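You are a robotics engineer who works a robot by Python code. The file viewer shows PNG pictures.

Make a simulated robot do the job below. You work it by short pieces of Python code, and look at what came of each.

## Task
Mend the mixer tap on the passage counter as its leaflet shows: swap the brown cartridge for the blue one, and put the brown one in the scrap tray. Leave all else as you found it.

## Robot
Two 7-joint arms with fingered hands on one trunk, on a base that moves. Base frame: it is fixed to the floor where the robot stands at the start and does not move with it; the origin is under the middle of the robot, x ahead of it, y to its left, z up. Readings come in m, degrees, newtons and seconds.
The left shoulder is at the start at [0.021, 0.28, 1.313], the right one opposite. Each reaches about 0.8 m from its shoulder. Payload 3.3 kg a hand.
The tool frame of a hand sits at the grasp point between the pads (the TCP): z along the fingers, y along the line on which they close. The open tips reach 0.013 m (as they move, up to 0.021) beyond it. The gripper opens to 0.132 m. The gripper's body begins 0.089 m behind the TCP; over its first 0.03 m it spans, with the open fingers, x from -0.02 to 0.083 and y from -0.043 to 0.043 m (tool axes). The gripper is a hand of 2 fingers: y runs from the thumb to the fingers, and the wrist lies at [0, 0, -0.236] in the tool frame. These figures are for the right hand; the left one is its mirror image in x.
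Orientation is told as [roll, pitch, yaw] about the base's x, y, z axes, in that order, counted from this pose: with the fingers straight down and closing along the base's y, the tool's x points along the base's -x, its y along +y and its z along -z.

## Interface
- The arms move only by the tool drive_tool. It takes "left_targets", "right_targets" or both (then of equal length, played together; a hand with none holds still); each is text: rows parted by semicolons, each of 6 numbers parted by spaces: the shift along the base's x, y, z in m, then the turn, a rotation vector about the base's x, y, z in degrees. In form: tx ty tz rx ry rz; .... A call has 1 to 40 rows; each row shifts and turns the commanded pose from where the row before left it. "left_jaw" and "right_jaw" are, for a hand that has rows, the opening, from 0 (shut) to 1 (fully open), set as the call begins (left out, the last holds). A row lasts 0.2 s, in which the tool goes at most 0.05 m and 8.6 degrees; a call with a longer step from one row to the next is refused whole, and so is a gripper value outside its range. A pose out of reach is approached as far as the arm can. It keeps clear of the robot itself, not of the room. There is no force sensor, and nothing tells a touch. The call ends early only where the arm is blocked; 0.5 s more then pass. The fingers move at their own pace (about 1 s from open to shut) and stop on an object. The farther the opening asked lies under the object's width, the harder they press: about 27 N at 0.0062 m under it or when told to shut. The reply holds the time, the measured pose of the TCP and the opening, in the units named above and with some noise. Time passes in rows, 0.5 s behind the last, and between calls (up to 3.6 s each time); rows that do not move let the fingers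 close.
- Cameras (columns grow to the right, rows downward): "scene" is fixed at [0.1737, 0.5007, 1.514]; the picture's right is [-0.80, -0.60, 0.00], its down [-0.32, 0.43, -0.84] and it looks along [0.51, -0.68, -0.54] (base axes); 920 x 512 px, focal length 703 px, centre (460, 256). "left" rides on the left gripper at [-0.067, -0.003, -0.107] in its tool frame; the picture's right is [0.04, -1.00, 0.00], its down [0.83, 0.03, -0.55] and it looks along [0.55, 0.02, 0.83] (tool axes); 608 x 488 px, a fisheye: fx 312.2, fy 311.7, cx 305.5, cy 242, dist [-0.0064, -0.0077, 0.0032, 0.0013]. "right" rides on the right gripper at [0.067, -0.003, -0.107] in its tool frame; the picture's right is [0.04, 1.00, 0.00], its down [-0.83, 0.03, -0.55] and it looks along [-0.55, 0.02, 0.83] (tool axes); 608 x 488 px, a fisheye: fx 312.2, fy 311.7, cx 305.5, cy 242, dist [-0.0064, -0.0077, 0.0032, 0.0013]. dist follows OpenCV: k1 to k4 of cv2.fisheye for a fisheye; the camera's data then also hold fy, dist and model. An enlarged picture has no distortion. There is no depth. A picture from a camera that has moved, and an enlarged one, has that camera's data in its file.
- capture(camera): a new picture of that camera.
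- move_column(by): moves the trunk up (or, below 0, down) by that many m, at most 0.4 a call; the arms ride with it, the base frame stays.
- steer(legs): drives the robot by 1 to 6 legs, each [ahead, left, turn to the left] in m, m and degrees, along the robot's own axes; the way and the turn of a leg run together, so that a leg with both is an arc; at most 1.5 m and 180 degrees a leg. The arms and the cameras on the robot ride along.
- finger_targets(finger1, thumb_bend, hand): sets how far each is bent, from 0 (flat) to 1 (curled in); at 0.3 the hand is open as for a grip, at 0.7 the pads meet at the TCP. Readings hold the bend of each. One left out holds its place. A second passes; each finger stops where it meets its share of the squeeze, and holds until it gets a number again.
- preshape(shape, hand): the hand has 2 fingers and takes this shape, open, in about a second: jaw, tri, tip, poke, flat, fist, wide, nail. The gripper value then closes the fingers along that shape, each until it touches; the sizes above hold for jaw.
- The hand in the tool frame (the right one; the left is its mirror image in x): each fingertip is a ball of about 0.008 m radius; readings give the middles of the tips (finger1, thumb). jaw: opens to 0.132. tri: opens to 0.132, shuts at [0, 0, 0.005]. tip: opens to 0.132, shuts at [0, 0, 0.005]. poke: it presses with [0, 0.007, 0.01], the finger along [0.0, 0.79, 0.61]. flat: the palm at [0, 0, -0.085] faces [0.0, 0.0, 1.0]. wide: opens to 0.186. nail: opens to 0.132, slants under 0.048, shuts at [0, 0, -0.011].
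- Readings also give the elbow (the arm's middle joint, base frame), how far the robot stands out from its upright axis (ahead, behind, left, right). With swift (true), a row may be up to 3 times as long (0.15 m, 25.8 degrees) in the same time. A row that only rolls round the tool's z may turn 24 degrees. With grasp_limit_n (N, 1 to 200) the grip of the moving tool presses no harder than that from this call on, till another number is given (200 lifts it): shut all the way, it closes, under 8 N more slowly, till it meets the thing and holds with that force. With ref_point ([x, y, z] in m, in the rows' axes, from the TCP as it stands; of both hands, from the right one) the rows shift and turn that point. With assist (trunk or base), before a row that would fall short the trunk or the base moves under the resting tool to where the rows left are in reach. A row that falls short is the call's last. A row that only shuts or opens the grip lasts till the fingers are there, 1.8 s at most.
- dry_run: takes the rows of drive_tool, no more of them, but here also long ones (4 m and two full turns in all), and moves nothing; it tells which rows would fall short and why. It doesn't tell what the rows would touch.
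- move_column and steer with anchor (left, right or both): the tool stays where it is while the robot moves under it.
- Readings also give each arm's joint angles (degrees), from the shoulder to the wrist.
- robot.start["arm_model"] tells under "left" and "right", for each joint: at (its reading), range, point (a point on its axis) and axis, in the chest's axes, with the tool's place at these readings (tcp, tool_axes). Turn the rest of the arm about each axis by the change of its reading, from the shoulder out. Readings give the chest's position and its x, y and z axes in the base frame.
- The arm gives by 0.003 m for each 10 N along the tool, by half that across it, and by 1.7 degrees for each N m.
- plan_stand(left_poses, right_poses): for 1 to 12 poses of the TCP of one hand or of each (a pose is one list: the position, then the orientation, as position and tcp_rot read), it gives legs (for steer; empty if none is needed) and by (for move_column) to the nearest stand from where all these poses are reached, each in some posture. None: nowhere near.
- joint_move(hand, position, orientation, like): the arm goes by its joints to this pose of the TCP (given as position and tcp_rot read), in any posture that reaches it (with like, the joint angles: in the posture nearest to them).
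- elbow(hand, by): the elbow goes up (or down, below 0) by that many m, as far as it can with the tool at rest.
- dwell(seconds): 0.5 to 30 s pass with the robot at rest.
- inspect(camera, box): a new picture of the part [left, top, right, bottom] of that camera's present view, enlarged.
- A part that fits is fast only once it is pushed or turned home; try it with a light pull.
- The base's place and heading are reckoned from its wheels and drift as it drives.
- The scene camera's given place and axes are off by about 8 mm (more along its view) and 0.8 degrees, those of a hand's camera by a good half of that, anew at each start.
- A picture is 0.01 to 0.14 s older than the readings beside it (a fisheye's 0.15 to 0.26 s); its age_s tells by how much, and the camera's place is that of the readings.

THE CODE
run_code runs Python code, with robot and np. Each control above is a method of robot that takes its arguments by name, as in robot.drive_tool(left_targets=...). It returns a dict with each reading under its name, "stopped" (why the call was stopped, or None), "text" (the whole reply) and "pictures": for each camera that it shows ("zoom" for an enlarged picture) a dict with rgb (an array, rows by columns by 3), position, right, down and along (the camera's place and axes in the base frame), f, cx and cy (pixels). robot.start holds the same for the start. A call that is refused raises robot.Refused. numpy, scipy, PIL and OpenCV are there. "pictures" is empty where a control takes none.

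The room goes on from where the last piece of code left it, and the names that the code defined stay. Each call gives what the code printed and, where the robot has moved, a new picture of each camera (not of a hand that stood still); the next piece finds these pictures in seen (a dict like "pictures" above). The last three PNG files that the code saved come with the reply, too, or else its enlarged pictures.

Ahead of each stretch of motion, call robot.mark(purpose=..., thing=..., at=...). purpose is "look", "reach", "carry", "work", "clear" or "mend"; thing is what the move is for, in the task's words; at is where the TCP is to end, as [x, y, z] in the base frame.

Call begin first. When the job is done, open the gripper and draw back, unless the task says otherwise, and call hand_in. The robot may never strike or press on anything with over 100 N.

Request:
begin()

```text
The code runs in /workdir/runs/start0.
time: 0.0
left_position: [0.2837, -0.0262, 1.1367]
left_tcp_rot: [0.2, 0.2, -0.1]
left_width: 0.1319
left_shape: jaw
left_bend: [0.3, 0.3]
left_fingertips: [[0.0003, 0.0736, 0.0044], [0.0004, -0.0751, 0.0056]]
left_joint angles: [122.5, -13.2, -93.8, 91.5, -77.1, 30.9, -72.8]
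left_elbow: [0.2541, 0.1865, 1.4618]
right_position: [0.3715, -0.3864, 1.1406]
right_tcp_rot: [0.1, -0.1, 0.0]
right_width: 0.1319
right_shape: jaw
right_bend: [0.3, 0.3]
right_fingertips: [[0.0, 0.0736, 0.0053], [-0.0002, -0.0739, 0.0055]]
right_joint angles: [-34.7, 138.5, 34.4, 105.5, -67.1, 32.9, 51.2]
right_elbow: [0.1708, -0.4619, 1.486]
trunk travel left (down, up): [-0.594, 0.167]
robot x, y, heading: [-0.0009, -0.0017, 0.0]
stands out: [0.421, 0.28, 0.34, 0.541]
chest position: [0.0046, -0.0037, 1.3126]
chest axes: [[1.0, 0.0, -0.0087], [0.0, 1.0, 0.002], [0.0087, -0.002, 1.0]]
at 0 s; pictures: scene, right, left
```

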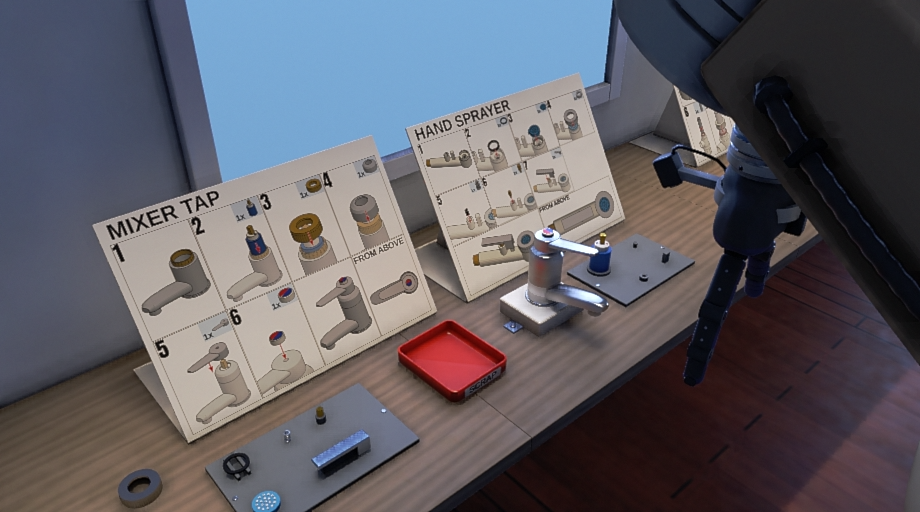

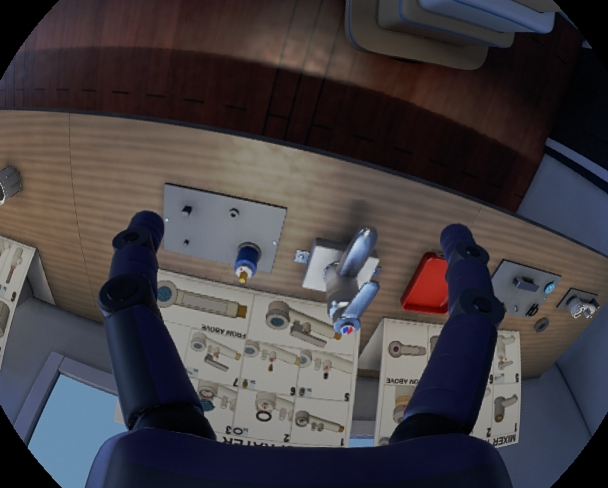

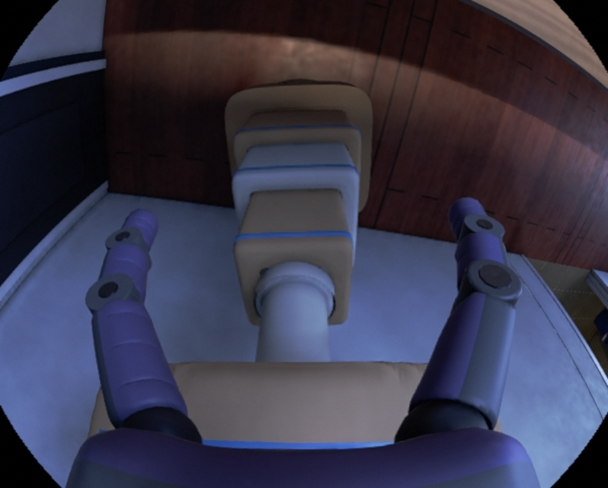

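```python
from PIL import Image
import json
print({k:(v if k not in ('pictures','text') else None) for k,v in robot.start.items()})
for k,p in robot.start['pictures'].items():
    print(k,{a:b for a,b in p.items() if a!='rgb'})
def zoom(cam,box,name):
    r=robot.inspect(camera=cam,box=box)
    p=r['pictures']['zoom']
    Image.fromarray(p['rgb']).save(name)
    return p
z1=zoom('scene',[90,130,290,340],'a.png')
z2=zoom('scene',[250,130,450,340],'b.png')
z3=zoom('scene',[140,260,400,450],'c.png')
print({a:b for a,b in z1.items() if a!='rgb'}, z1['rgb'].shape)
```

```text
{'stopped': None, 'text': None, 'time': 0.0, 'left_position': [0.2837, -0.0262, 1.1367], 'left_tcp_rot': [0.2, 0.2, -0.1], 'left_width': 0.1319, 'left_shape': 'jaw', 'left_bend': [0.3, 0.3], 'left_fingertips': [[0.0003, 0.0736, 0.0044], [0.0004, -0.0751, 0.0056]], 'left_joint angles': [122.5, -13.2, -93.8, 91.5, -77.1, 30.9, -72.8], 'left_elbow': [0.2541, 0.1865, 1.4618], 'right_position': [0.3715, -0.3864, 1.1406], 'right_tcp_rot': [0.1, -0.1, 0.0], 'right_width': 0.1319, 'right_shape': 'jaw', 'right_bend': [0.3, 0.3], 'right_fingertips': [[0.0, 0.0736, 0.0053], [-0.0002, -0.0739, 0.0055]], 'right_joint angles': [-34.7, 138.5, 34.4, 105.5, -67.1, 32.9, 51.2], 'right_elbow': [0.1708, -0.4619, 1.486], 'trunk travel left (down, up)': [-0.594, 0.167], 'robot x, y, heading': [-0.0009, -0.0017, 0.0], 'stands out': [0.421, 0.28, 0.34, 0.541], 'chest position': [0.0046, -0.0037, 1.3126], 'chest axes': [[1.0, 0.0, -0.0087], [0.0, 1.0, 0.002], [0.0087, -0.002, 1.0]], 'pictures': None, 'arm_model': {'left': {'at': [122.55, -13.24, -93.79, 91.5, -77.12, 30.85, -72.75], 'range': [[-66.0, 170.0], [-23.0, 147.0], [-147.0, 147.0], [2.0, 144.0], [-84.0, 84.0], [-115.0, 115.0], [-172.0, 172.0]], 'point': [[0.0157, 0.2168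, 0.0005], [0.0157, 0.2829, 0.0004], [0.0872, 0.263, 0.0464], [0.2497, 0.189, 0.1488], [0.2375, -0.0094, 0.1257], [0.2728, -0.0203, 0.0654], [0.2734, -0.0204, 0.0104]], 'axis': [[0.0, -1.0, 0.002], [-0.5408, 0.0017, 0.8412], [-0.8188, 0.228, -0.5269], [0.5523, 0.0627, -0.8313], [-0.8144, 0.2533, -0.522], [0.2965, 0.955, 0.001], [-0.0106, 0.0023, 0.9999]], 'slides': [False, False, False, False, False, False, False], 'tcp': [0.2753, -0.0208, -0.171], 'tool_axes': [[-0.9999, 0.0, -0.0106], [0.0, 1.0, -0.0023], [0.0106, -0.0023, -0.9999]]}, 'right': {'at': [-34.72, 138.5, 34.41, 105.54, -67.1, 32.95, 51.25], 'range': [[-66.0, 170.0], [-23.0, 147.0], [-147.0, 147.0], [2.0, 144.0], [-84.0, 84.0], [-115.0, 115.0], [-172.0, 172.0]], 'point': [[0.0157, -0.2115, 0.0014], [0.0157, -0.2776, 0.0015], [0.0528, -0.3353, 0.0555], [0.1646, -0.4582, 0.177], [0.3305, -0.3572, 0.1293], [0.3612, -0.3815, 0.0703], [0.3618, -0.3817, 0.0153]], 'axis': [[0.0, -1.0, 0.002], [-0.8238, 0.0012, 0.5669], [0.4246, -0.6614, 0.6183], [-0.1556, 0.6194, 0.7695], [0.6481, -0.5239, 0.5528], [0.6262, 0.7796, 0.0047], [0.0113, -0.003, -0.9999]], 'slides': [False, False, False, False, False, False, False], 'tcp': [0.3639, -0.3822, -0.166], 'tool_axes': [[-0.9999, 0.0003, -0.0113], [0.0003, 1.0, -0.003], [0.0113, -0.003, -0.9999]]}}}
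scene {'position': array([0.1737, 0.5007, 1.514 ]), 'right': array([-0.801 , -0.5986,  0.    ]), 'down': array([-0.321 ,  0.4295, -0.8441]), 'along': array([ 0.5053, -0.6762, -0.5362]), 'f': 703.4, 'cx': 460.0, 'cy': 256.0, 'age_s': 0.029}
right {'position': array([ 0.3052, -0.3879,  1.2473]), 'right': array([-4.030e-02,  9.992e-01,  6.000e-04]), 'down': array([0.8328, 0.0332, 0.5526]), 'along': array([ 0.5521,  0.0229, -0.8334]), 'f': 312.2, 'cx': 305.5, 'cy': 242.0, 'fy': 311.7, 'dist': array([-0.0064, -0.0077,  0.0032,  0.0013]), 'model': 'fisheye', 'age_s': 0.228}
left {'position': array([ 0.3501, -0.0285,  1.2441]), 'right': array([-0.0412, -0.9992, -0.0028]), 'down': array([-0.8319,  0.0327,  0.554 ]), 'along': array([-0.5535,  0.0251, -0.8324]), 'f': 312.2, 'cx': 305.5, 'cy': 242.0, 'fy': 311.7, 'dist': array([-0.0064, -0.0077,  0.0032,  0.0013]), 'model': 'fisheye', 'age_s': 0.193}
{'position': array([0.1737, 0.5007, 1.514 ]), 'right': array([-0.801 , -0.5986,  0.    ]), 'down': array([-0.321 ,  0.4295, -0.8441]), 'along': array([ 0.5053, -0.6762, -0.5362]), 'f': 1714.8, 'cx': 1118.3, 'cy': 307.2, 'age_s': 0.029} (512, 920, 3)
at 0 s; pictures: a.png, b.png, c.png
```

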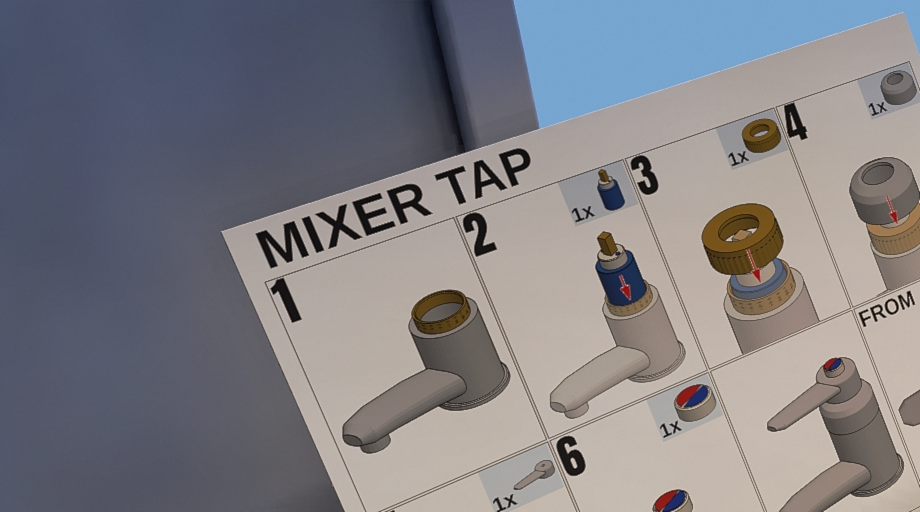

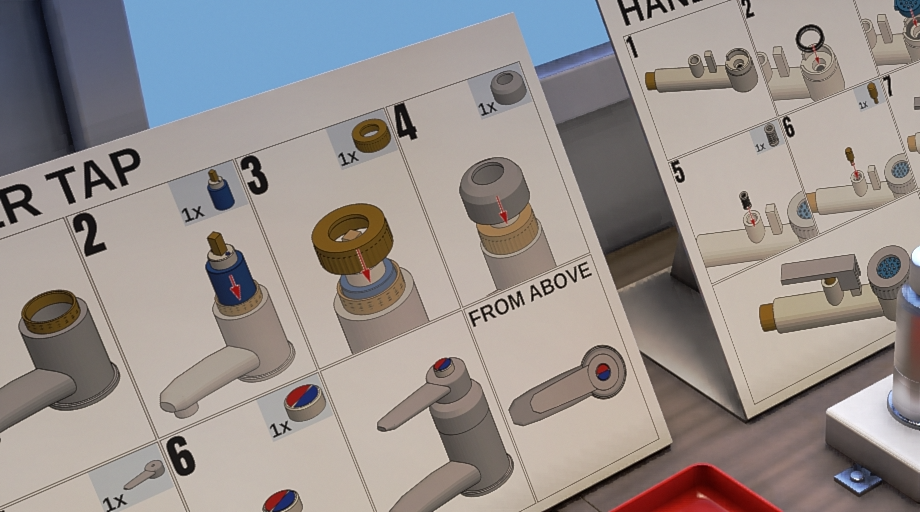

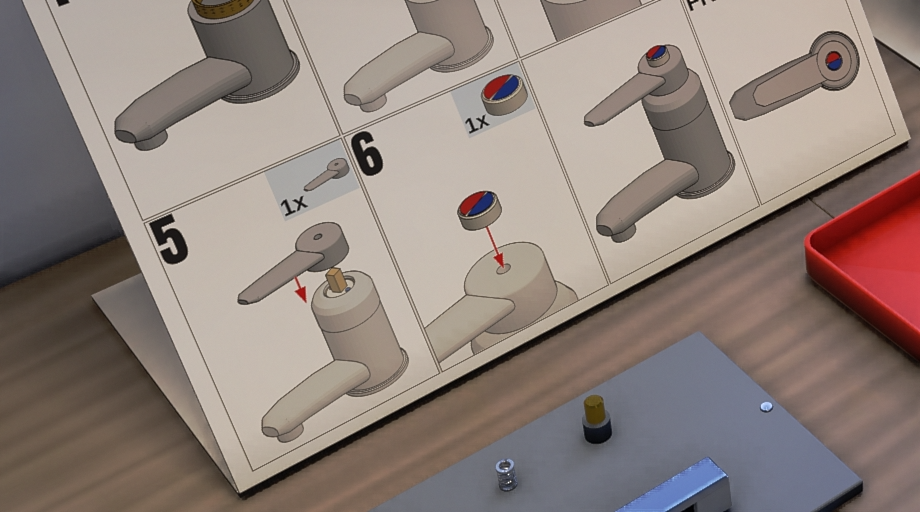

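```python
z1=zoom('scene',[490,220,640,340],'a.png')
z2=zoom('scene',[560,220,710,310],'b.png')
z3=zoom('right',[280,215,400,345],'c.png')
```

```text
at 0 s; pictures: a.png, b.png, c.png
```

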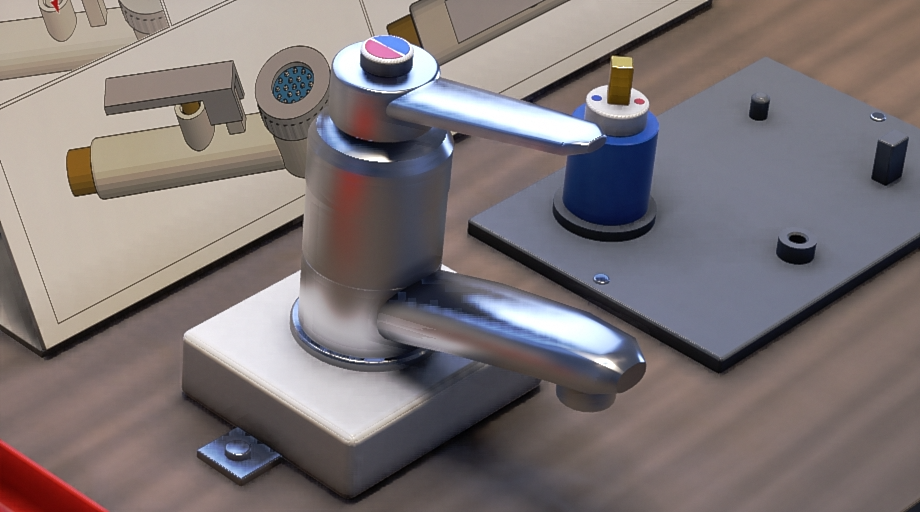

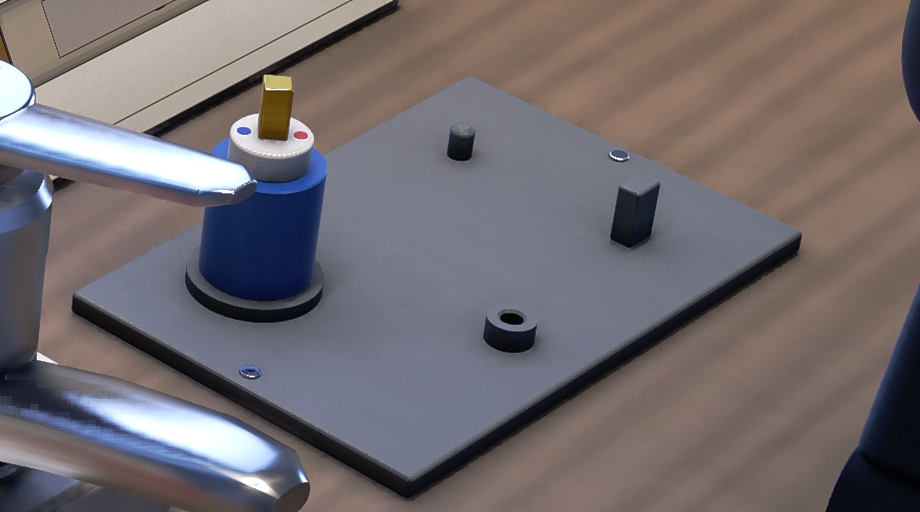

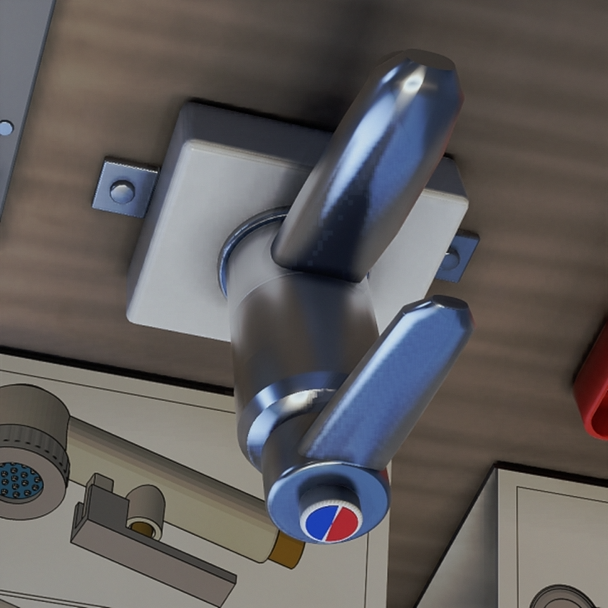

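```python
z4=zoom('scene',[220,190,370,290],'a.png')
z5=zoom('scene',[300,250,440,360],'b.png')
z6=zoom('right',[150,175,300,295],'c.png')
```

```text
at 0 s; pictures: a.png, b.png, c.png
```

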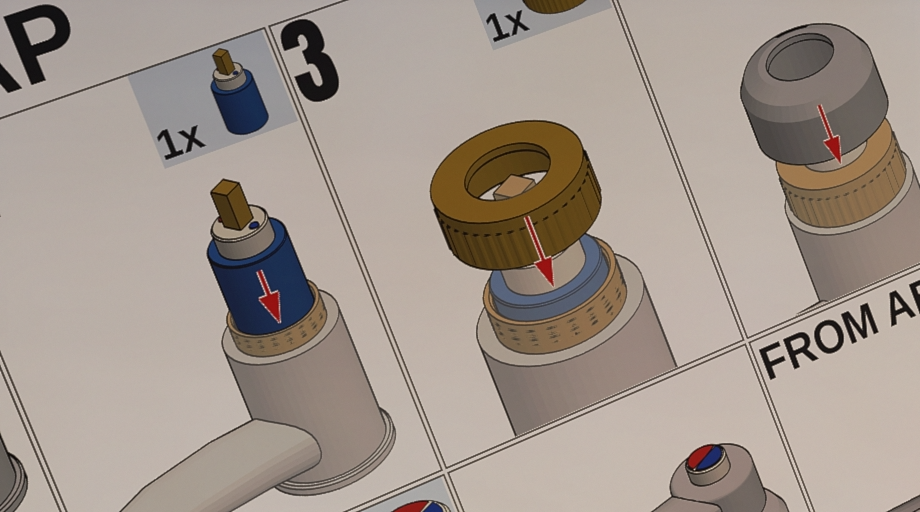

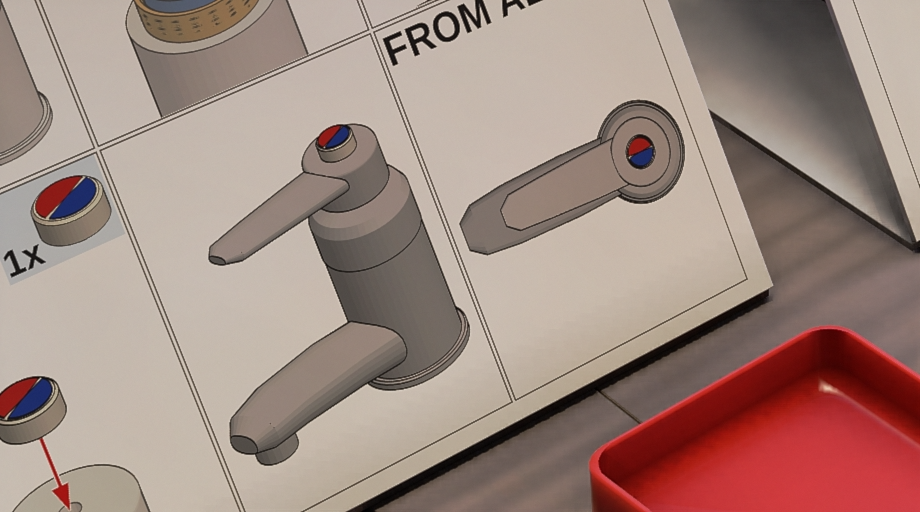

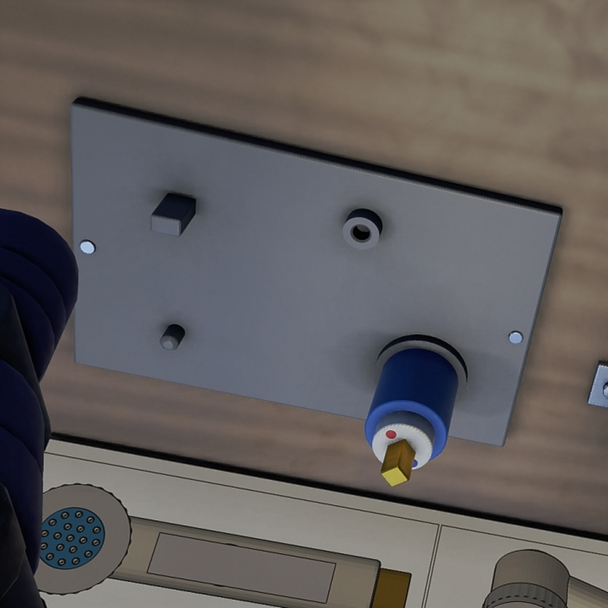

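```python
import cv2
from scipy.spatial.transform import Rotation as Rot
np.set_printoptions(precision=4,suppress=True,linewidth=150)
def ray(p,u,v):
    if p.get('model')=='fisheye':
        K=np.array([[p['f'],0,p['cx']],[0,p['fy'],p['cy']],[0,0,1]])
        x,y=cv2.fisheye.undistortPoints(np.array([[[u,v]]],float),K,np.array(p['dist']))[0,0]
    else:
        x=(u-p['cx'])/p['f']; y=(v-p['cy'])/p.get('fy',p['f'])
    d=p['along']+x*p['right']+y*p['down']
    return np.array(p['position']),d/np.linalg.norm(d)
def proj(p,X):
    d=np.array(X)-p['position']; c=np.array([d@p['right'],d@p['down'],d@p['along']])
    if p.get('model')=='fisheye':
        K=np.array([[p['f'],0,p['cx']],[0,p['fy'],p['cy']],[0,0,1]])
        return cv2.fisheye.distortPoints(np.array([[[c[0]/c[2],c[1]/c[2]]]]),K,np.array(p['dist']))[0,0]
    return np.array([p['cx']+p['f']*c[0]/c[2],p['cy']+p.get('fy',p['f'])*c[1]/c[2]])
def tri(*obs):
    A=np.zeros((3,3));b=np.zeros(3);rs=[]
    for p,u,v in obs:
        o,d=ray(p,u,v);M=np.eye(3)-np.outer(d,d);A+=M;b+=M@o;rs.append((o,M))
    X=np.linalg.solve(A,b)
    return X,[round(float(np.linalg.norm(M@(X-o))),4) for o,M in rs]
def onz(p,u,v,z):
    o,d=ray(p,u,v);return o+d*(z-o[2])/d[2]
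pairs={'button':((z1,386,47),(z3,331,521)),
'stem':((z2,278,78),(z6,395,475)),
'post':((z2,639,185),(z6,166,224)),
'ring':((z2,511,317),(z6,361,232)),
'peg':((z2,461,128),(z6,168,341)),
's1':((z2,250,371),(z6,515,338)),
's2':((z2,619,155),(z6,87,247)),
'c1':((z2,410,482),(z6,562,212)),
'c2':((z2,801,235),(z6,73,104)),
'c3':((z2,469,76),(z6,76,361)),
'c4':((z2,74,296),(z6,504,445)),
'reddot':((z2,301,135),(z6,391,434)),
'levertip':((z1,598,143),(z3,447,302)),
'spouttip':((z1,632,375),(z3,425,55)),
'tab':((z1,238,445),(z3,452,260)),
'basec':((z1,352,443),(z3,467,201)),
}
for k,o in pairs.items(): print(k,*tri(*o))
for z in (z1,z2,z3,z6): print({a:b for a,b in z.items() if a!='rgb'})
```

```text
button [ 0.6209 -0.3182  0.9751] [0.0026, 0.0026]
stem [ 0.5957 -0.4661  0.9091] [0.0028, 0.0028]
post [ 0.5145 -0.5573  0.8574] [0.0048, 0.0048]
ring [ 0.5225 -0.4857  0.8436] [0.0048, 0.0048]
peg [ 0.5776 -0.5711  0.8476] [0.0036, 0.0036]
s1 [ 0.577  -0.4252  0.8352] [0.0049, 0.0049]
s2 [ 0.5359 -0.599   0.8399] [0.0049, 0.0049]
c1 [ 0.516  -0.4056  0.8323] [0.005, 0.005]
c2 [ 0.4738 -0.5923  0.8369] [0.0059, 0.0059]
c3 [ 0.5948 -0.6166  0.8398] [0.0039, 0.0039]
c4 [ 0.6392 -0.4313  0.8337] [0.0042, 0.0042]
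reddot [ 0.5888 -0.4702  0.8908] [0.004, 0.004]
levertip [ 0.5293 -0.2997  0.9797] [0.0041, 0.0041]
spouttip [ 0.5048 -0.2947  0.8967] [0.0044, 0.0044]
tab [ 0.6351 -0.2523  0.8317] [0.0039, 0.0039]
basec [ 0.5915 -0.2577  0.8504] [0.0048, 0.0048]
{'position': array([0.1737, 0.5007, 1.514 ]), 'right': array([-0.801 , -0.5986,  0.    ]), 'down': array([-0.321 ,  0.4295, -0.8441]), 'along': array([ 0.5053, -0.6762, -0.5362]), 'f': 3001.0, 'cx': 12.0, 'cy': 153.6, 'age_s': 0.029}
{'position': array([0.1737, 0.5007, 1.514 ]), 'right': array([-0.801 , -0.5986,  0.    ]), 'down': array([-0.321 ,  0.4295, -0.8441]), 'along': array([ 0.5053, -0.6762, -0.5362]), 'f': 4001.3, 'cx': -535.6, 'cy': 204.8, 'age_s': 0.029}
{'position': array([ 0.3052, -0.3879,  1.2473]), 'right': array([-0.0403,  0.9992,  0.0006]), 'down': array([0.8328, 0.0332, 0.5526]), 'along': array([ 0.5521,  0.0229, -0.8334]), 'f': 1366.4, 'cx': 139.6, 'cy': 122.5, 'age_s': 0.228}
{'position': array([ 0.3052, -0.3879,  1.2473]), 'right': array([-0.0403,  0.9992,  0.0006]), 'down': array([0.8328, 0.0332, 0.5526]), 'along': array([ 0.5521,  0.0229, -0.8334]), 'f': 1131.3, 'cx': 627.5, 'cy': 332.9, 'age_s': 0.228}
at 0 s; pictures: none, as the robot has not moved
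```

```python
S0=robot.start['pictures']['scene'];R0=robot.start['pictures']['right'];L0=robot.start['pictures']['left']
zc=0.829
for n,(u,v) in dict(edge1=(440,505),edge2=(531,440),edge3=(680,335),edge4=(810,240),tray=(452,365),leafM1=(190,442),leafM2=(437,315),leafH1=(468,302),leafH2=(625,219)).items(): print(n,onz(S0,u,v,zc))
for n,(u,v) in dict(e1=(100,113),e2=(300,143),e3=(500,208),tray=(430,282),lH1=(362,306),lH2=(160,272)).items(): print('R',n,onz(R0,u,v,zc))
print('leaf top',tri((S0,406,127),(R0,352,452)))
for z in (0.1,0.2):
  for n,(u,v) in dict(b1=(226,100),b2=(300,84),b3=(372,95)).items(): print('base',z,n,onz(L0,u,v,z))
for n,(u,v) in dict(w1=(105,30),w2=(106,190),w3=(350,230),w4=(520,255)).items(): print('wall',n,onz(L0,u,v,0))
poses=[[0.62,-0.32,1.05,0,0,-12],[0.62,-0.32,0.9,0,0,-12],[0.596,-0.466,0.88,0,0,-12],[0.515,-0.557,0.86,0,0,-12],[0.578,-0.571,0.85,0,0,-12],[0.66,-0.13,0.86,0,0,-12]]
print(robot.plan_stand(right_poses=poses)['text'])
z7=zoom('right',[90,190,210,330],'a.png')
z8=zoom('scene',[640,130,840,400],'b.png')
z9=zoom('scene',[380,300,540,420],'c.png')
```

```text
edge1 [0.5137 0.0847 0.829 ]
edge2 [ 0.4818 -0.0642  0.829 ]
edge3 [ 0.4111 -0.3842  0.829 ]
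edge4 [ 0.3248 -0.8028  0.829 ]
tray [ 0.6509 -0.1184  0.829 ]
leafM1 [0.8303 0.2005 0.829 ]
leafM2 [ 0.7431 -0.1996  0.829 ]
leafH1 [ 0.7241 -0.2579  0.829 ]
leafH2 [ 0.6393 -0.6682  0.829 ]
R e1 [ 0.3593 -0.6981  0.829 ]
R e2 [ 0.4201 -0.3905  0.829 ]
R e3 [ 0.4984 -0.0435  0.829 ]
R tray [ 0.6634 -0.1386  0.829 ]
R lH1 [ 0.7254 -0.2622  0.829 ]
R lH2 [ 0.6607 -0.6461  0.829 ]
leaf top (array([ 0.8659, -0.2854,  1.0807]), [0.0101, 0.0101])
base 0.1 b1 [0.2232 0.2701 0.1   ]
base 0.1 b2 [ 0.2603 -0.0022  0.1   ]
base 0.1 b3 [ 0.217  -0.2598  0.1   ]
base 0.2 b1 [0.2343 0.244  0.2   ]
base 0.2 b2 [ 0.2682 -0.0045  0.2   ]
base 0.2 b3 [ 0.2286 -0.2396  0.2   ]
wall w1 [0.6376 0.8145 0.    ]
wall w2 [-0.1242  0.996   0.    ]
wall w3 [-0.4176 -0.2028  0.    ]
wall w4 [-0.6201 -1.2599  0.    ]
legs: [[0.3, 0.0, 0.0]]
by: 0.0
at 0 s; pictures: scene, a.png, b.png, c.png
```

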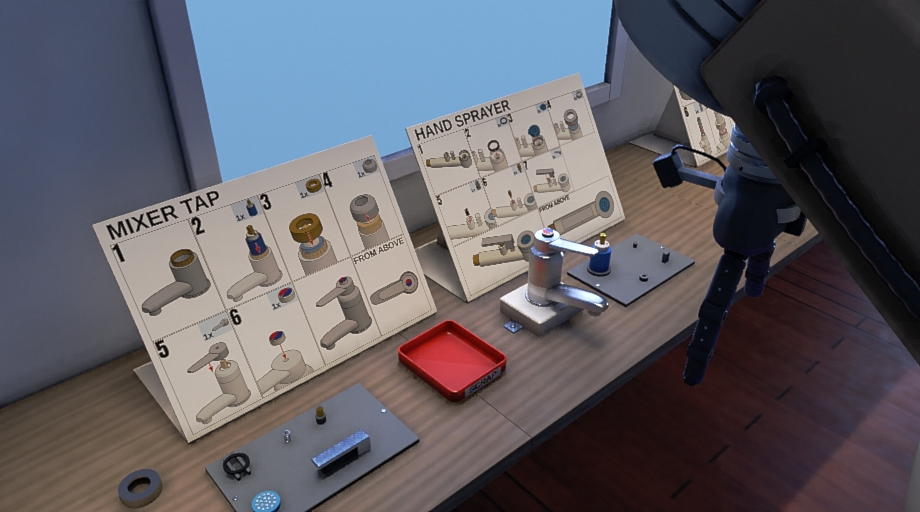

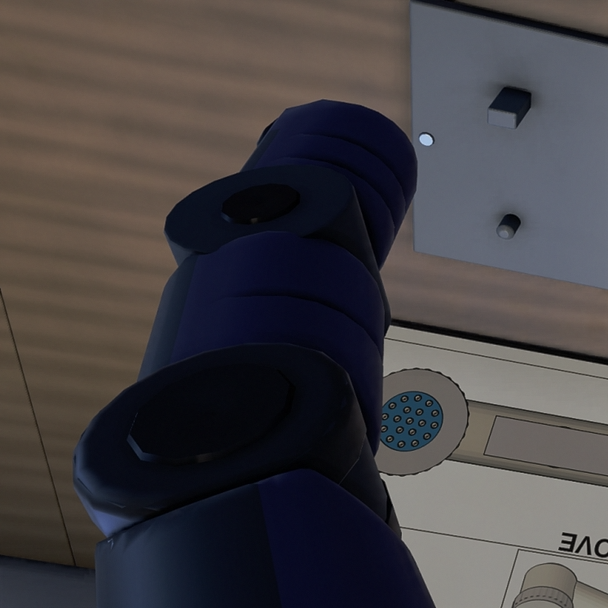

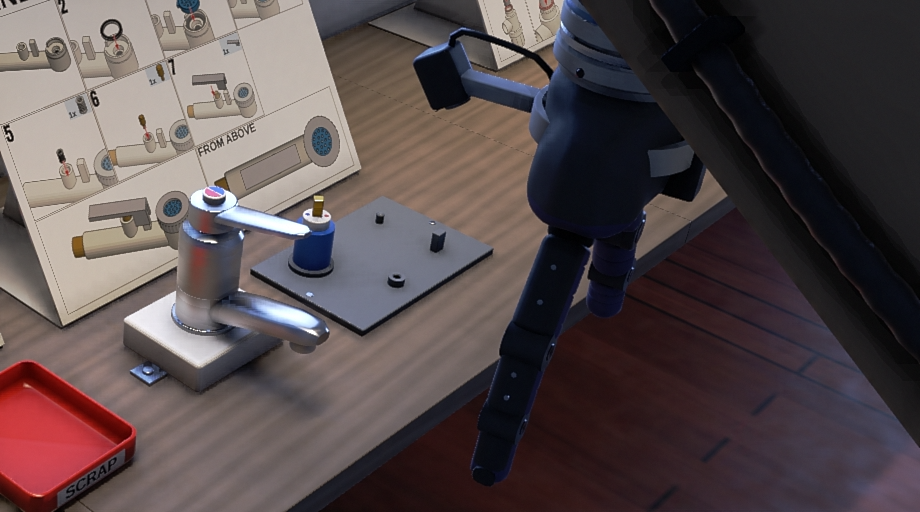

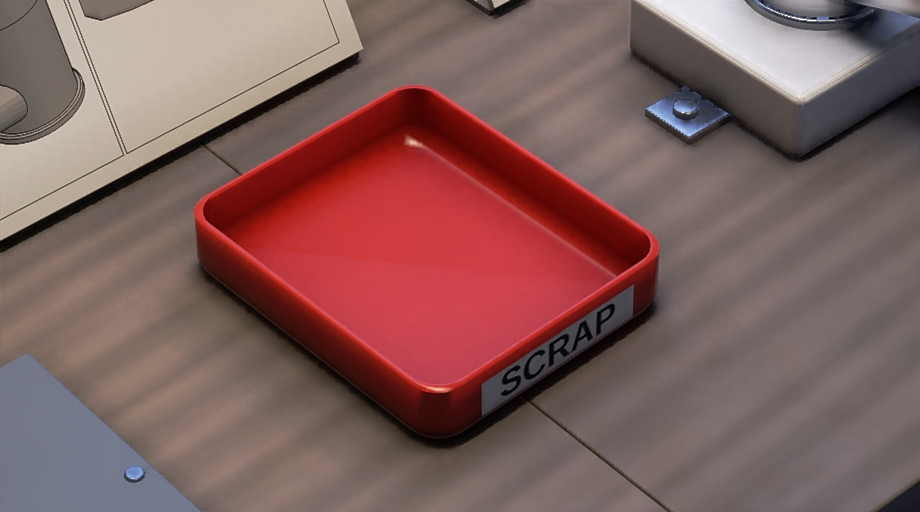

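```python
AM=robot.start['arm_model']
def fk(side,q):
    m=AM[side];T=np.eye(4);pts=[]
    for i in range(7):
        a=np.array(m['axis'][i]);a=a/np.linalg.norm(a);p=np.array(m['point'][i])
        pts.append(T[:3,:3]@p+T[:3,3])
        R=Rot.from_rotvec(a*np.radians(q[i]-m['at'][i])).as_matrix()
        M=np.eye(4);M[:3,:3]=R;M[:3,3]=p-R@p;T=T@M
    return T[:3,:3]@np.array(m['tcp'])+T[:3,3],T[:3,:3]@np.array(m['tool_axes']).T,pts
def rows(rs): return '; '.join(' '.join('%.5f'%x for x in r) for r in rs)
def test(pts):
    cur=np.array([0.2837,-0.0262,1.1367]);y=0;rs=[]
    for p in pts:
        rs.append(list(np.array(p[:3])-cur)+[0,0,p[3]-y]);cur=np.array(p[:3]);y=p[3]
    print(robot.dry_run(left_targets=rows(rs))['text']);print()
test([(0.405,0.302,1.05,0),(0.405,0.302,0.9,0),(0.405,0.302,1.03,0),(0.40,0.494,1.0,0),(0.40,0.494,0.87,0),(0.40,0.494,1.03,0),(0.352,0.046,1.03,0),(0.352,0.046,0.85,0),(0.417,0.046,0.845,0),(0.412,0.152,0.87,0)])
for y in (90,170,-90,-170):
    test([(0.405,0.302,1.05,0),(0.405,0.302,0.93,0),(0.405,0.302,0.93,y/2),(0.405,0.302,0.93,y)])
```

```text
every row is in reach
left fingertips at the last pose, as now bent (base frame): [[0.41, 0.228, 0.867], [0.41, 0.079, 0.867]]

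every row is in reach
left fingertips at the last pose, as now bent (base frame): [[0.329, 0.304, 0.927], [0.478, 0.304, 0.927]]

every row is in reach
left fingertips at the last pose, as now bent (base frame): [[0.39, 0.231, 0.927], [0.416, 0.378, 0.927]]

left hand would fall short: row 4 (row 4: joint 3, 7 at its end (1 is at the shoulder); short by 0.001 m and 30.0 degrees; another posture of the arm reaches the last pose; with assist the robot looks for a place from which the rows are in reach)
left fingertips at the last pose, as now bent (base frame): [[0.477, 0.304, 0.927], [0.328, 0.304, 0.927]]

left hand would fall short: row 3, 4 (row 3: joint 3, 7 at its end (1 is at the shoulder); short by 0.001 m and 25.0 degrees; another posture of the arm reaches the last pose; with assist the robot looks for a place from which the rows are in reach)
left fingertips at the last pose, as now bent (base frame): [[0.416, 0.231, 0.927], [0.39, 0.378, 0.927]]
at 0 s; pictures: scene
```

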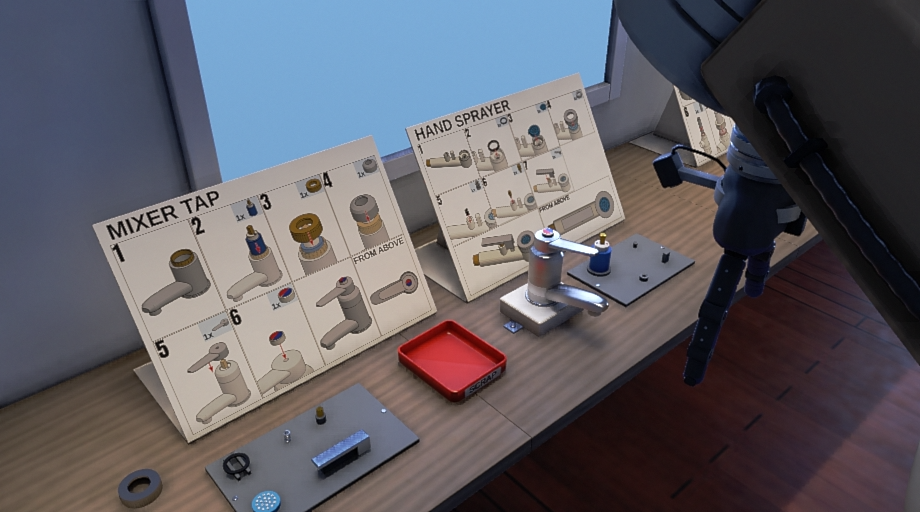

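```python
for z in (0.6,0.7,0.8,0.9):
    print(z,[onz(L0,u,v,z)[:2] for u,v in [(236,240),(351,235),(247,325),(348,323)]])
zA=zoom('right',[215,235,275,295],'a.png')
zB=zoom('scene',[520,215,640,300],'b.png')
zC=zoom('scene',[215,215,300,290],'c.png')
```

```text
0.6 [array([-0.0653,  0.1651]), array([-0.0619, -0.1217]), array([-0.3857,  0.1883]), array([-0.3858, -0.1285])]
0.7 [array([-0.0008,  0.1351]), array([ 0.0021, -0.1072]), array([-0.2714,  0.1546]), array([-0.2716, -0.113 ])]
0.8 [array([0.0637, 0.105 ]), array([ 0.066 , -0.0928]), array([-0.1572,  0.121 ]), array([-0.1573, -0.0975])]
0.9 [array([0.1282, 0.075 ]), array([ 0.13  , -0.0783]), array([-0.043 ,  0.0873]), array([-0.0431, -0.0819])]
at 0 s; pictures: a.png, b.png, c.png
```

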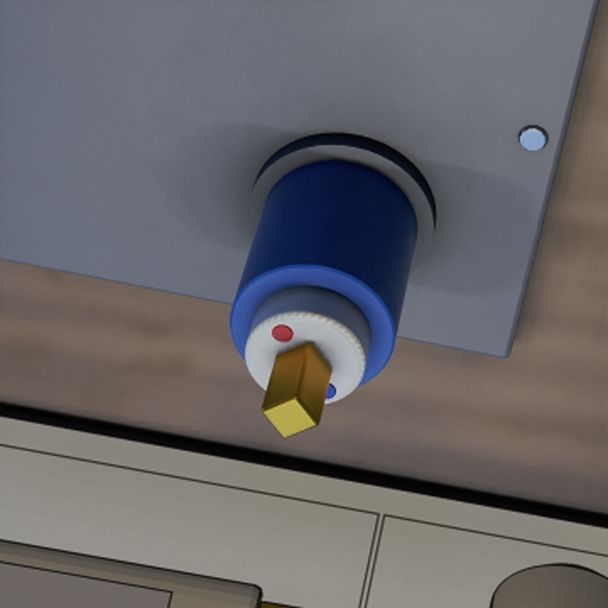

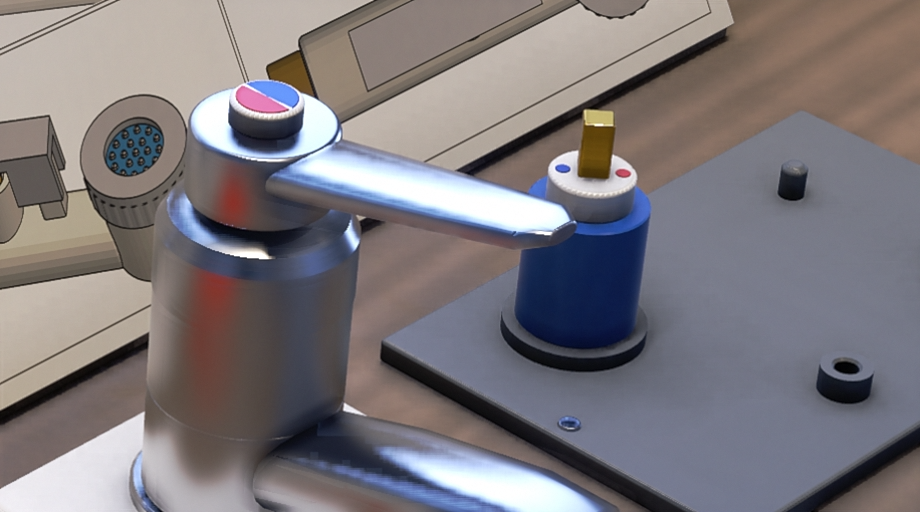

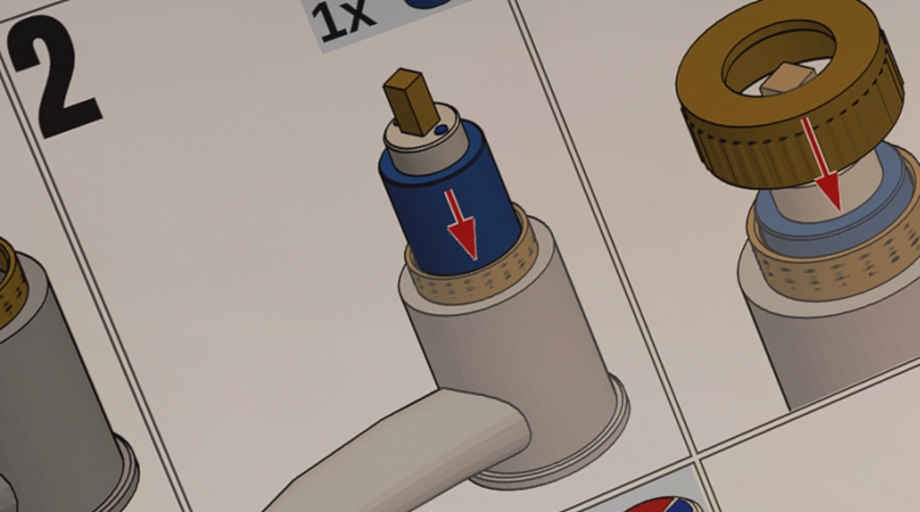

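```python
def show(r,keys=('time','stopped','left_position','left_tcp_rot','left_width','left_bend','left_fingertips','left_joint angles','left_elbow','chest position')):
    print({k:r.get(k) for k in keys})
robot.mark(purpose='reach',thing='mixer tap',at=[0.435,-0.604,1.137])
r=robot.steer(legs=[[0.2175,-0.497,-12.3]])
print(r['text'])
```

```text
time: 3.2
left_position: [0.4342, -0.5952, 1.1369]
left_tcp_rot: [0.1, 0.1, -11.9]
left_width: 0.1319
left_shape: jaw
left_bend: [0.3, 0.3]
left_fingertips: [[0.0003, 0.0736, 0.0044], [0.0004, -0.0751, 0.0056]]
left_joint angles: [122.5, -13.0, -93.7, 91.8, -77.2, 30.8, -72.7]
left_elbow: [0.4534, -0.3852, 1.4613]
right_position: [0.4466, -0.9672, 1.1413]
right_tcp_rot: [0.0, 0.1, -12.0]
right_width: 0.1319
right_shape: jaw
right_bend: [0.3, 0.3]
right_fingertips: [[0.0, 0.0736, 0.0053], [-0.0002, -0.0739, 0.0055]]
right_joint angles: [-34.6, 138.6, 34.6, 105.8, -67.2, 33.0, 51.5]
right_elbow: [0.2326, -1.0, 1.488]
trunk travel left (down, up): [-0.594, 0.167]
robot x, y, heading: [0.164, -0.5116, -12.0]
stands out: [0.42, 0.304, 0.341, 0.539]
chest position: [0.1693, -0.516, 1.3121]
chest axes: [[0.978, -0.2083, -0.0085], [0.2083, 0.9781, 0.001], [0.0081, -0.0028, 1.0]]
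at 3 s; pictures: scene, right, left
```

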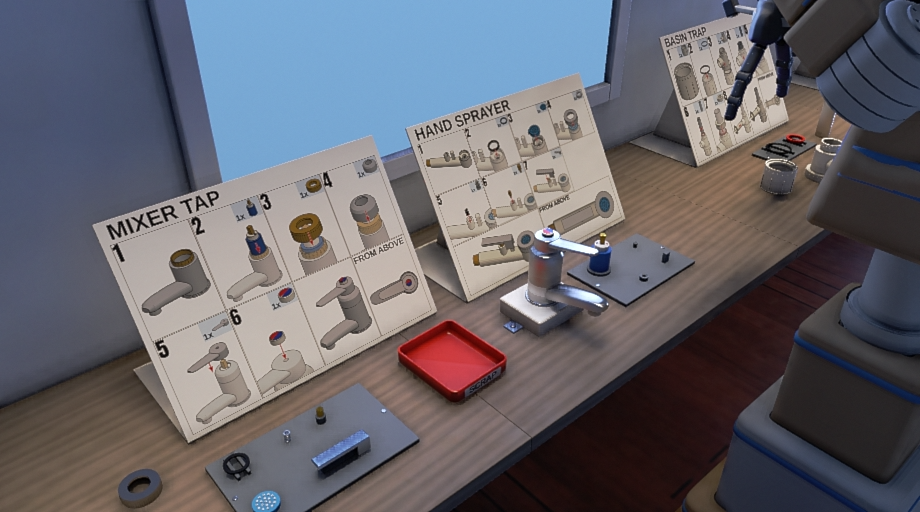

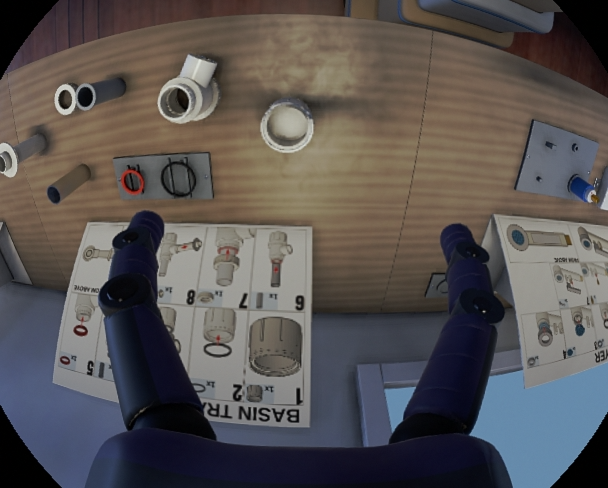

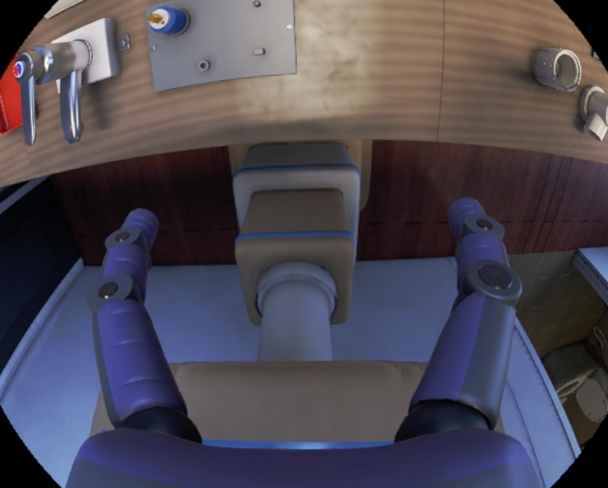

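```python
V={}
def tool_R(rot):
    return Rot.from_euler('xyz',rot,degrees=True).as_matrix()@np.diag([-1,1,-1.])
def Z(name,cam,box,save=None):
    r=robot.inspect(camera=cam,box=[int(b) for b in box]);p=r['pictures']['zoom'];p['cam']=cam
    p['tcp']=np.array(r.get('left_position',[np.nan]*3));p['rot']=np.array(r.get('left_tcp_rot',[np.nan]*3))
    V[name]=p
    Image.fromarray(p['rgb']).save(save or name+'.png');return p
Z('L1a','left',[140,0,305,100]);Z('L1b','left',[0,10,140,150]);Z('R1','right',[505,115,608,215])
for k in V: print(k,{a:b for a,b in V[k].items() if a!='rgb'})
```

```text
L1a {'position': array([ 0.5001, -0.6122,  1.2449]), 'right': array([-0.2488, -0.9685, -0.0017]), 'down': array([-0.8068,  0.2063,  0.5537]), 'along': array([-0.5359,  0.1391, -0.8327]), 'f': 775.5, 'cx': 609.2, 'cy': 940.4, 'age_s': 0.2, 'cam': 'left', 'tcp': array([nan, nan, nan]), 'rot': array([nan, nan, nan])}
L1b {'position': array([ 0.5001, -0.6122,  1.2449]), 'right': array([-0.2488, -0.9685, -0.0017]), 'down': array([-0.8068,  0.2063,  0.5537]), 'along': array([-0.5359,  0.1391, -0.8327]), 'f': 336.7, 'cx': 722.0, 'cy': 722.0, 'age_s': 0.2, 'cam': 'left', 'tcp': array([nan, nan, nan]), 'rot': array([nan, nan, nan])}
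R1 {'position': array([ 0.3792, -0.9555,  1.2478]), 'right': array([ 0.1672,  0.9859, -0.0006]), 'down': array([ 0.8218, -0.1391,  0.5525]), 'along': array([ 0.5446, -0.0929, -0.8335]), 'f': 672.7, 'cx': -503.9, 'cy': 571.8, 'age_s': 0.235, 'cam': 'right', 'tcp': array([nan, nan, nan]), 'rot': array([nan, nan, nan])}
at 3 s; pictures: L1a.png, L1b.png, R1.png
```

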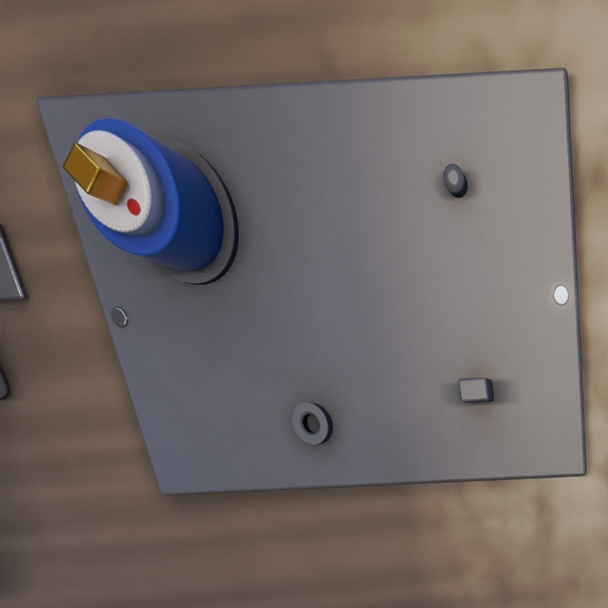

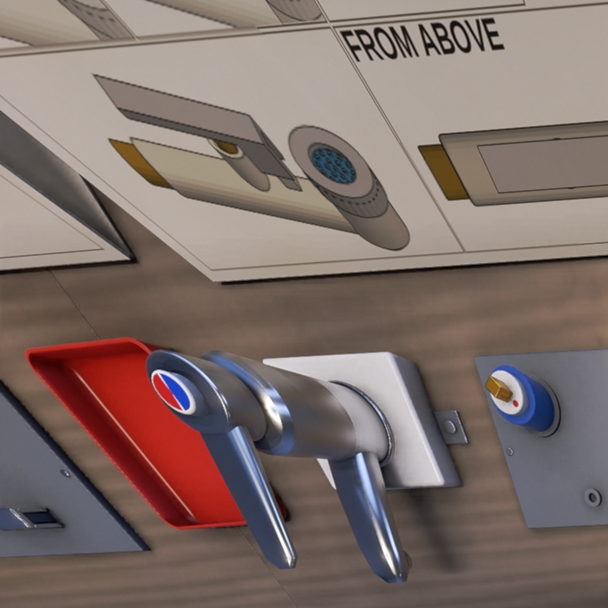

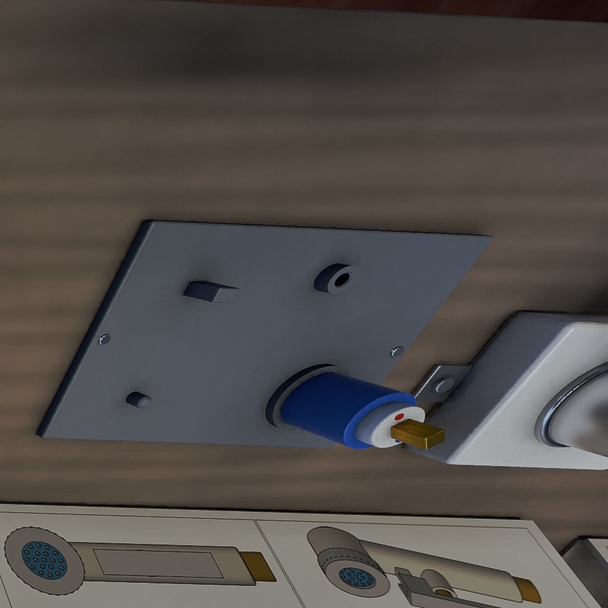

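```python
L1a,L1b,R1=V['L1a'],V['L1b'],V['R1']
print('button',tri((zB,267,97),(L1b,172,391)))
print('stem',tri((zB,599,117),(L1a,81,167)),tri((R1,435,438),(L1a,81,167)))
print('ring',tri((zB,846,367),(L1a,310,424)),tri((R1,342,280),(L1a,310,424)))
print('post',tri((z2,639,185),(L1a,473,390)),tri((R1,227,295),(L1a,473,390)))
print('s1',tri((zB,569,423),(L1a,120,317)),tri((R1,397,351),(L1a,120,317)))
print('s2',tri((z2,619,155),(L1a,561,295)),tri((R1,104,339),(L1a,561,295)))
```

```text
button (array([ 0.624 , -0.3184,  0.9754]), [0.0057, 0.0057])
stem (array([ 0.601 , -0.4689,  0.9057]), [0.0063, 0.0063]) (array([ 0.6117, -0.4605,  0.8912]), [0.0004, 0.0004])
ring (array([ 0.5261, -0.4874,  0.8396]), [0.0071, 0.0071]) (array([ 0.5347, -0.4817,  0.8265]), [0.0008, 0.0008])
post (array([ 0.5191, -0.5618,  0.8517]), [0.007, 0.007]) (array([ 0.5272, -0.5588,  0.8414]), [0.0006, 0.0006])
s1 (array([ 0.5803, -0.4258,  0.8328]), [0.0068, 0.0068]) (array([ 0.5902, -0.4169,  0.8181]), [0.0, 0.0])
s2 (array([ 0.5412, -0.6052,  0.8333]), [0.0071, 0.0071]) (array([ 0.55  , -0.6033,  0.8212]), [0.0004, 0.0004])
at 3 s; pictures: none, as the robot has not moved
```

```python
ST={'r':r}
def cur():
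    r=ST['r'];return np.array(r['left_position']),np.array(r['left_tcp_rot'])
CMD={'p':np.array(r['left_position']),'R':Rot.from_euler('xyz',r['left_tcp_rot'],degrees=True),'yaw':r['left_tcp_rot'][2]}
def path(wps,v=0.04,w=8.0,blend=0.0,ease=True):
    # wps: list of (x,y,z,yaw); returns absolute samples
    P=[np.r_[CMD['p'],CMD['yaw']]]+[np.array(x,float) for x in wps]
    if blend>0 and len(P)>2:
        Q=[P[0]]
        for i in range(1,len(P)-1):
            a,b,c=P[i-1],P[i],P[i+1]
            la=max(np.linalg.norm((b-a)[:3]),1e-9);lc=max(np.linalg.norm((c-b)[:3]),1e-9)
            s=b+(a-b)*min(0.5,blend/la);e=b+(c-b)*min(0.5,blend/lc)
            for t in np.linspace(0,1,9): Q.append((1-t)**2*s+2*t*(1-t)*b+t*t*e)
        Q.append(P[-1]);P=Q
    P=np.array(P);d=np.diff(P,axis=0)
    cost=np.maximum(np.linalg.norm(d[:,:3],axis=1)/v,np.abs(d[:,3])/w)+1e-9
    s=np.r_[0,np.cumsum(cost)];L=s[-1]
    if ease and L>2.5:
        n=int(np.ceil(L+1.5));wt=np.ones(n);wt[0]=0.5;wt[-1]=0.35;wt[-2]=0.7
    else:
        n=max(1,int(np.ceil(L-1e-6)));wt=np.ones(n)
    t=np.cumsum(wt)/wt.sum()*L
    return np.array([[np.interp(x,s,P[:,k]) for k in range(4)] for x in t])
def play(S,jaw=None,pre=0,post=0,dry=False,**kw):
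    rs=[[0]*6]*pre;p=CMD['p'].copy();R=CMD['R']
    for s in S:
        Rn=Rot.from_euler('z',s[3],degrees=True)
        rs=rs+[list(s[:3]-p)+list((Rn*R.inv()).as_rotvec(degrees=True))];p=s[:3].copy();R=Rn
    rs=rs+[[0]*6]*post
    if dry: 
        print(robot.dry_run(left_targets=rows(rs))['text']);return
    a=dict(left_targets=rows(rs),**kw)
    if jaw is not None:a['left_jaw']=float(jaw)
    r=robot.drive_tool(**a);ST['r']=r
    if len(S): CMD.update(p=p,R=R,yaw=S[-1][3])
    show(r);print('cmd',CMD['p'],CMD['yaw'],'err',np.array(r['left_position'])-CMD['p'])
    return r
def go(*wps,jaw=None,v=0.04,w=8.0,blend=0.0,pre=0,post=0,dry=False,ease=True,**kw):
    return play(path(wps,v,w,blend,ease),jaw,pre,post,dry,**kw)
def grip(jaw,n=1,**kw):
    return play([],jaw,pre=n,**kw)
def Z(name,cam,box,save=None):
    r=robot.inspect(camera=cam,box=[int(round(b)) for b in box]);p=r['pictures']['zoom'];p['cam']=cam
    p['tcp'],p['rot']=cur();V[name]=p
    Image.fromarray(p['rgb']).save(save or name+'.png');return p
for k in ('L1a','L1b'): V[k]['tcp'],V[k]['rot']=cur()
robot.mark(purpose='reach',thing='button of the mixer tap',at=[0.632,-0.313,1.04])
r=go((0.632,-0.313,1.04,-12),jaw=0.3)
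```

```text
{'time': 6.6, 'stopped': None, 'left_position': [0.6314, -0.3114, 1.0403], 'left_tcp_rot': [0.1, 0.1, -11.9], 'left_width': 0.0393, 'left_bend': [0.58, 0.58], 'left_fingertips': [[-0.0002, 0.0271, 0.0048], [0.0007, -0.0274, 0.0053]], 'left_joint angles': [117.5, 32.3, -127.2, 97.5, -65.5, 19.6, -118.0], 'left_elbow': [0.5015, -0.1605, 1.4141], 'chest position': [0.1692, -0.514, 1.3101]}
cmd [ 0.632 -0.313  1.04 ] -12.0 err [-0.0006  0.0016  0.0003]
at 7 s; pictures: scene, left
```

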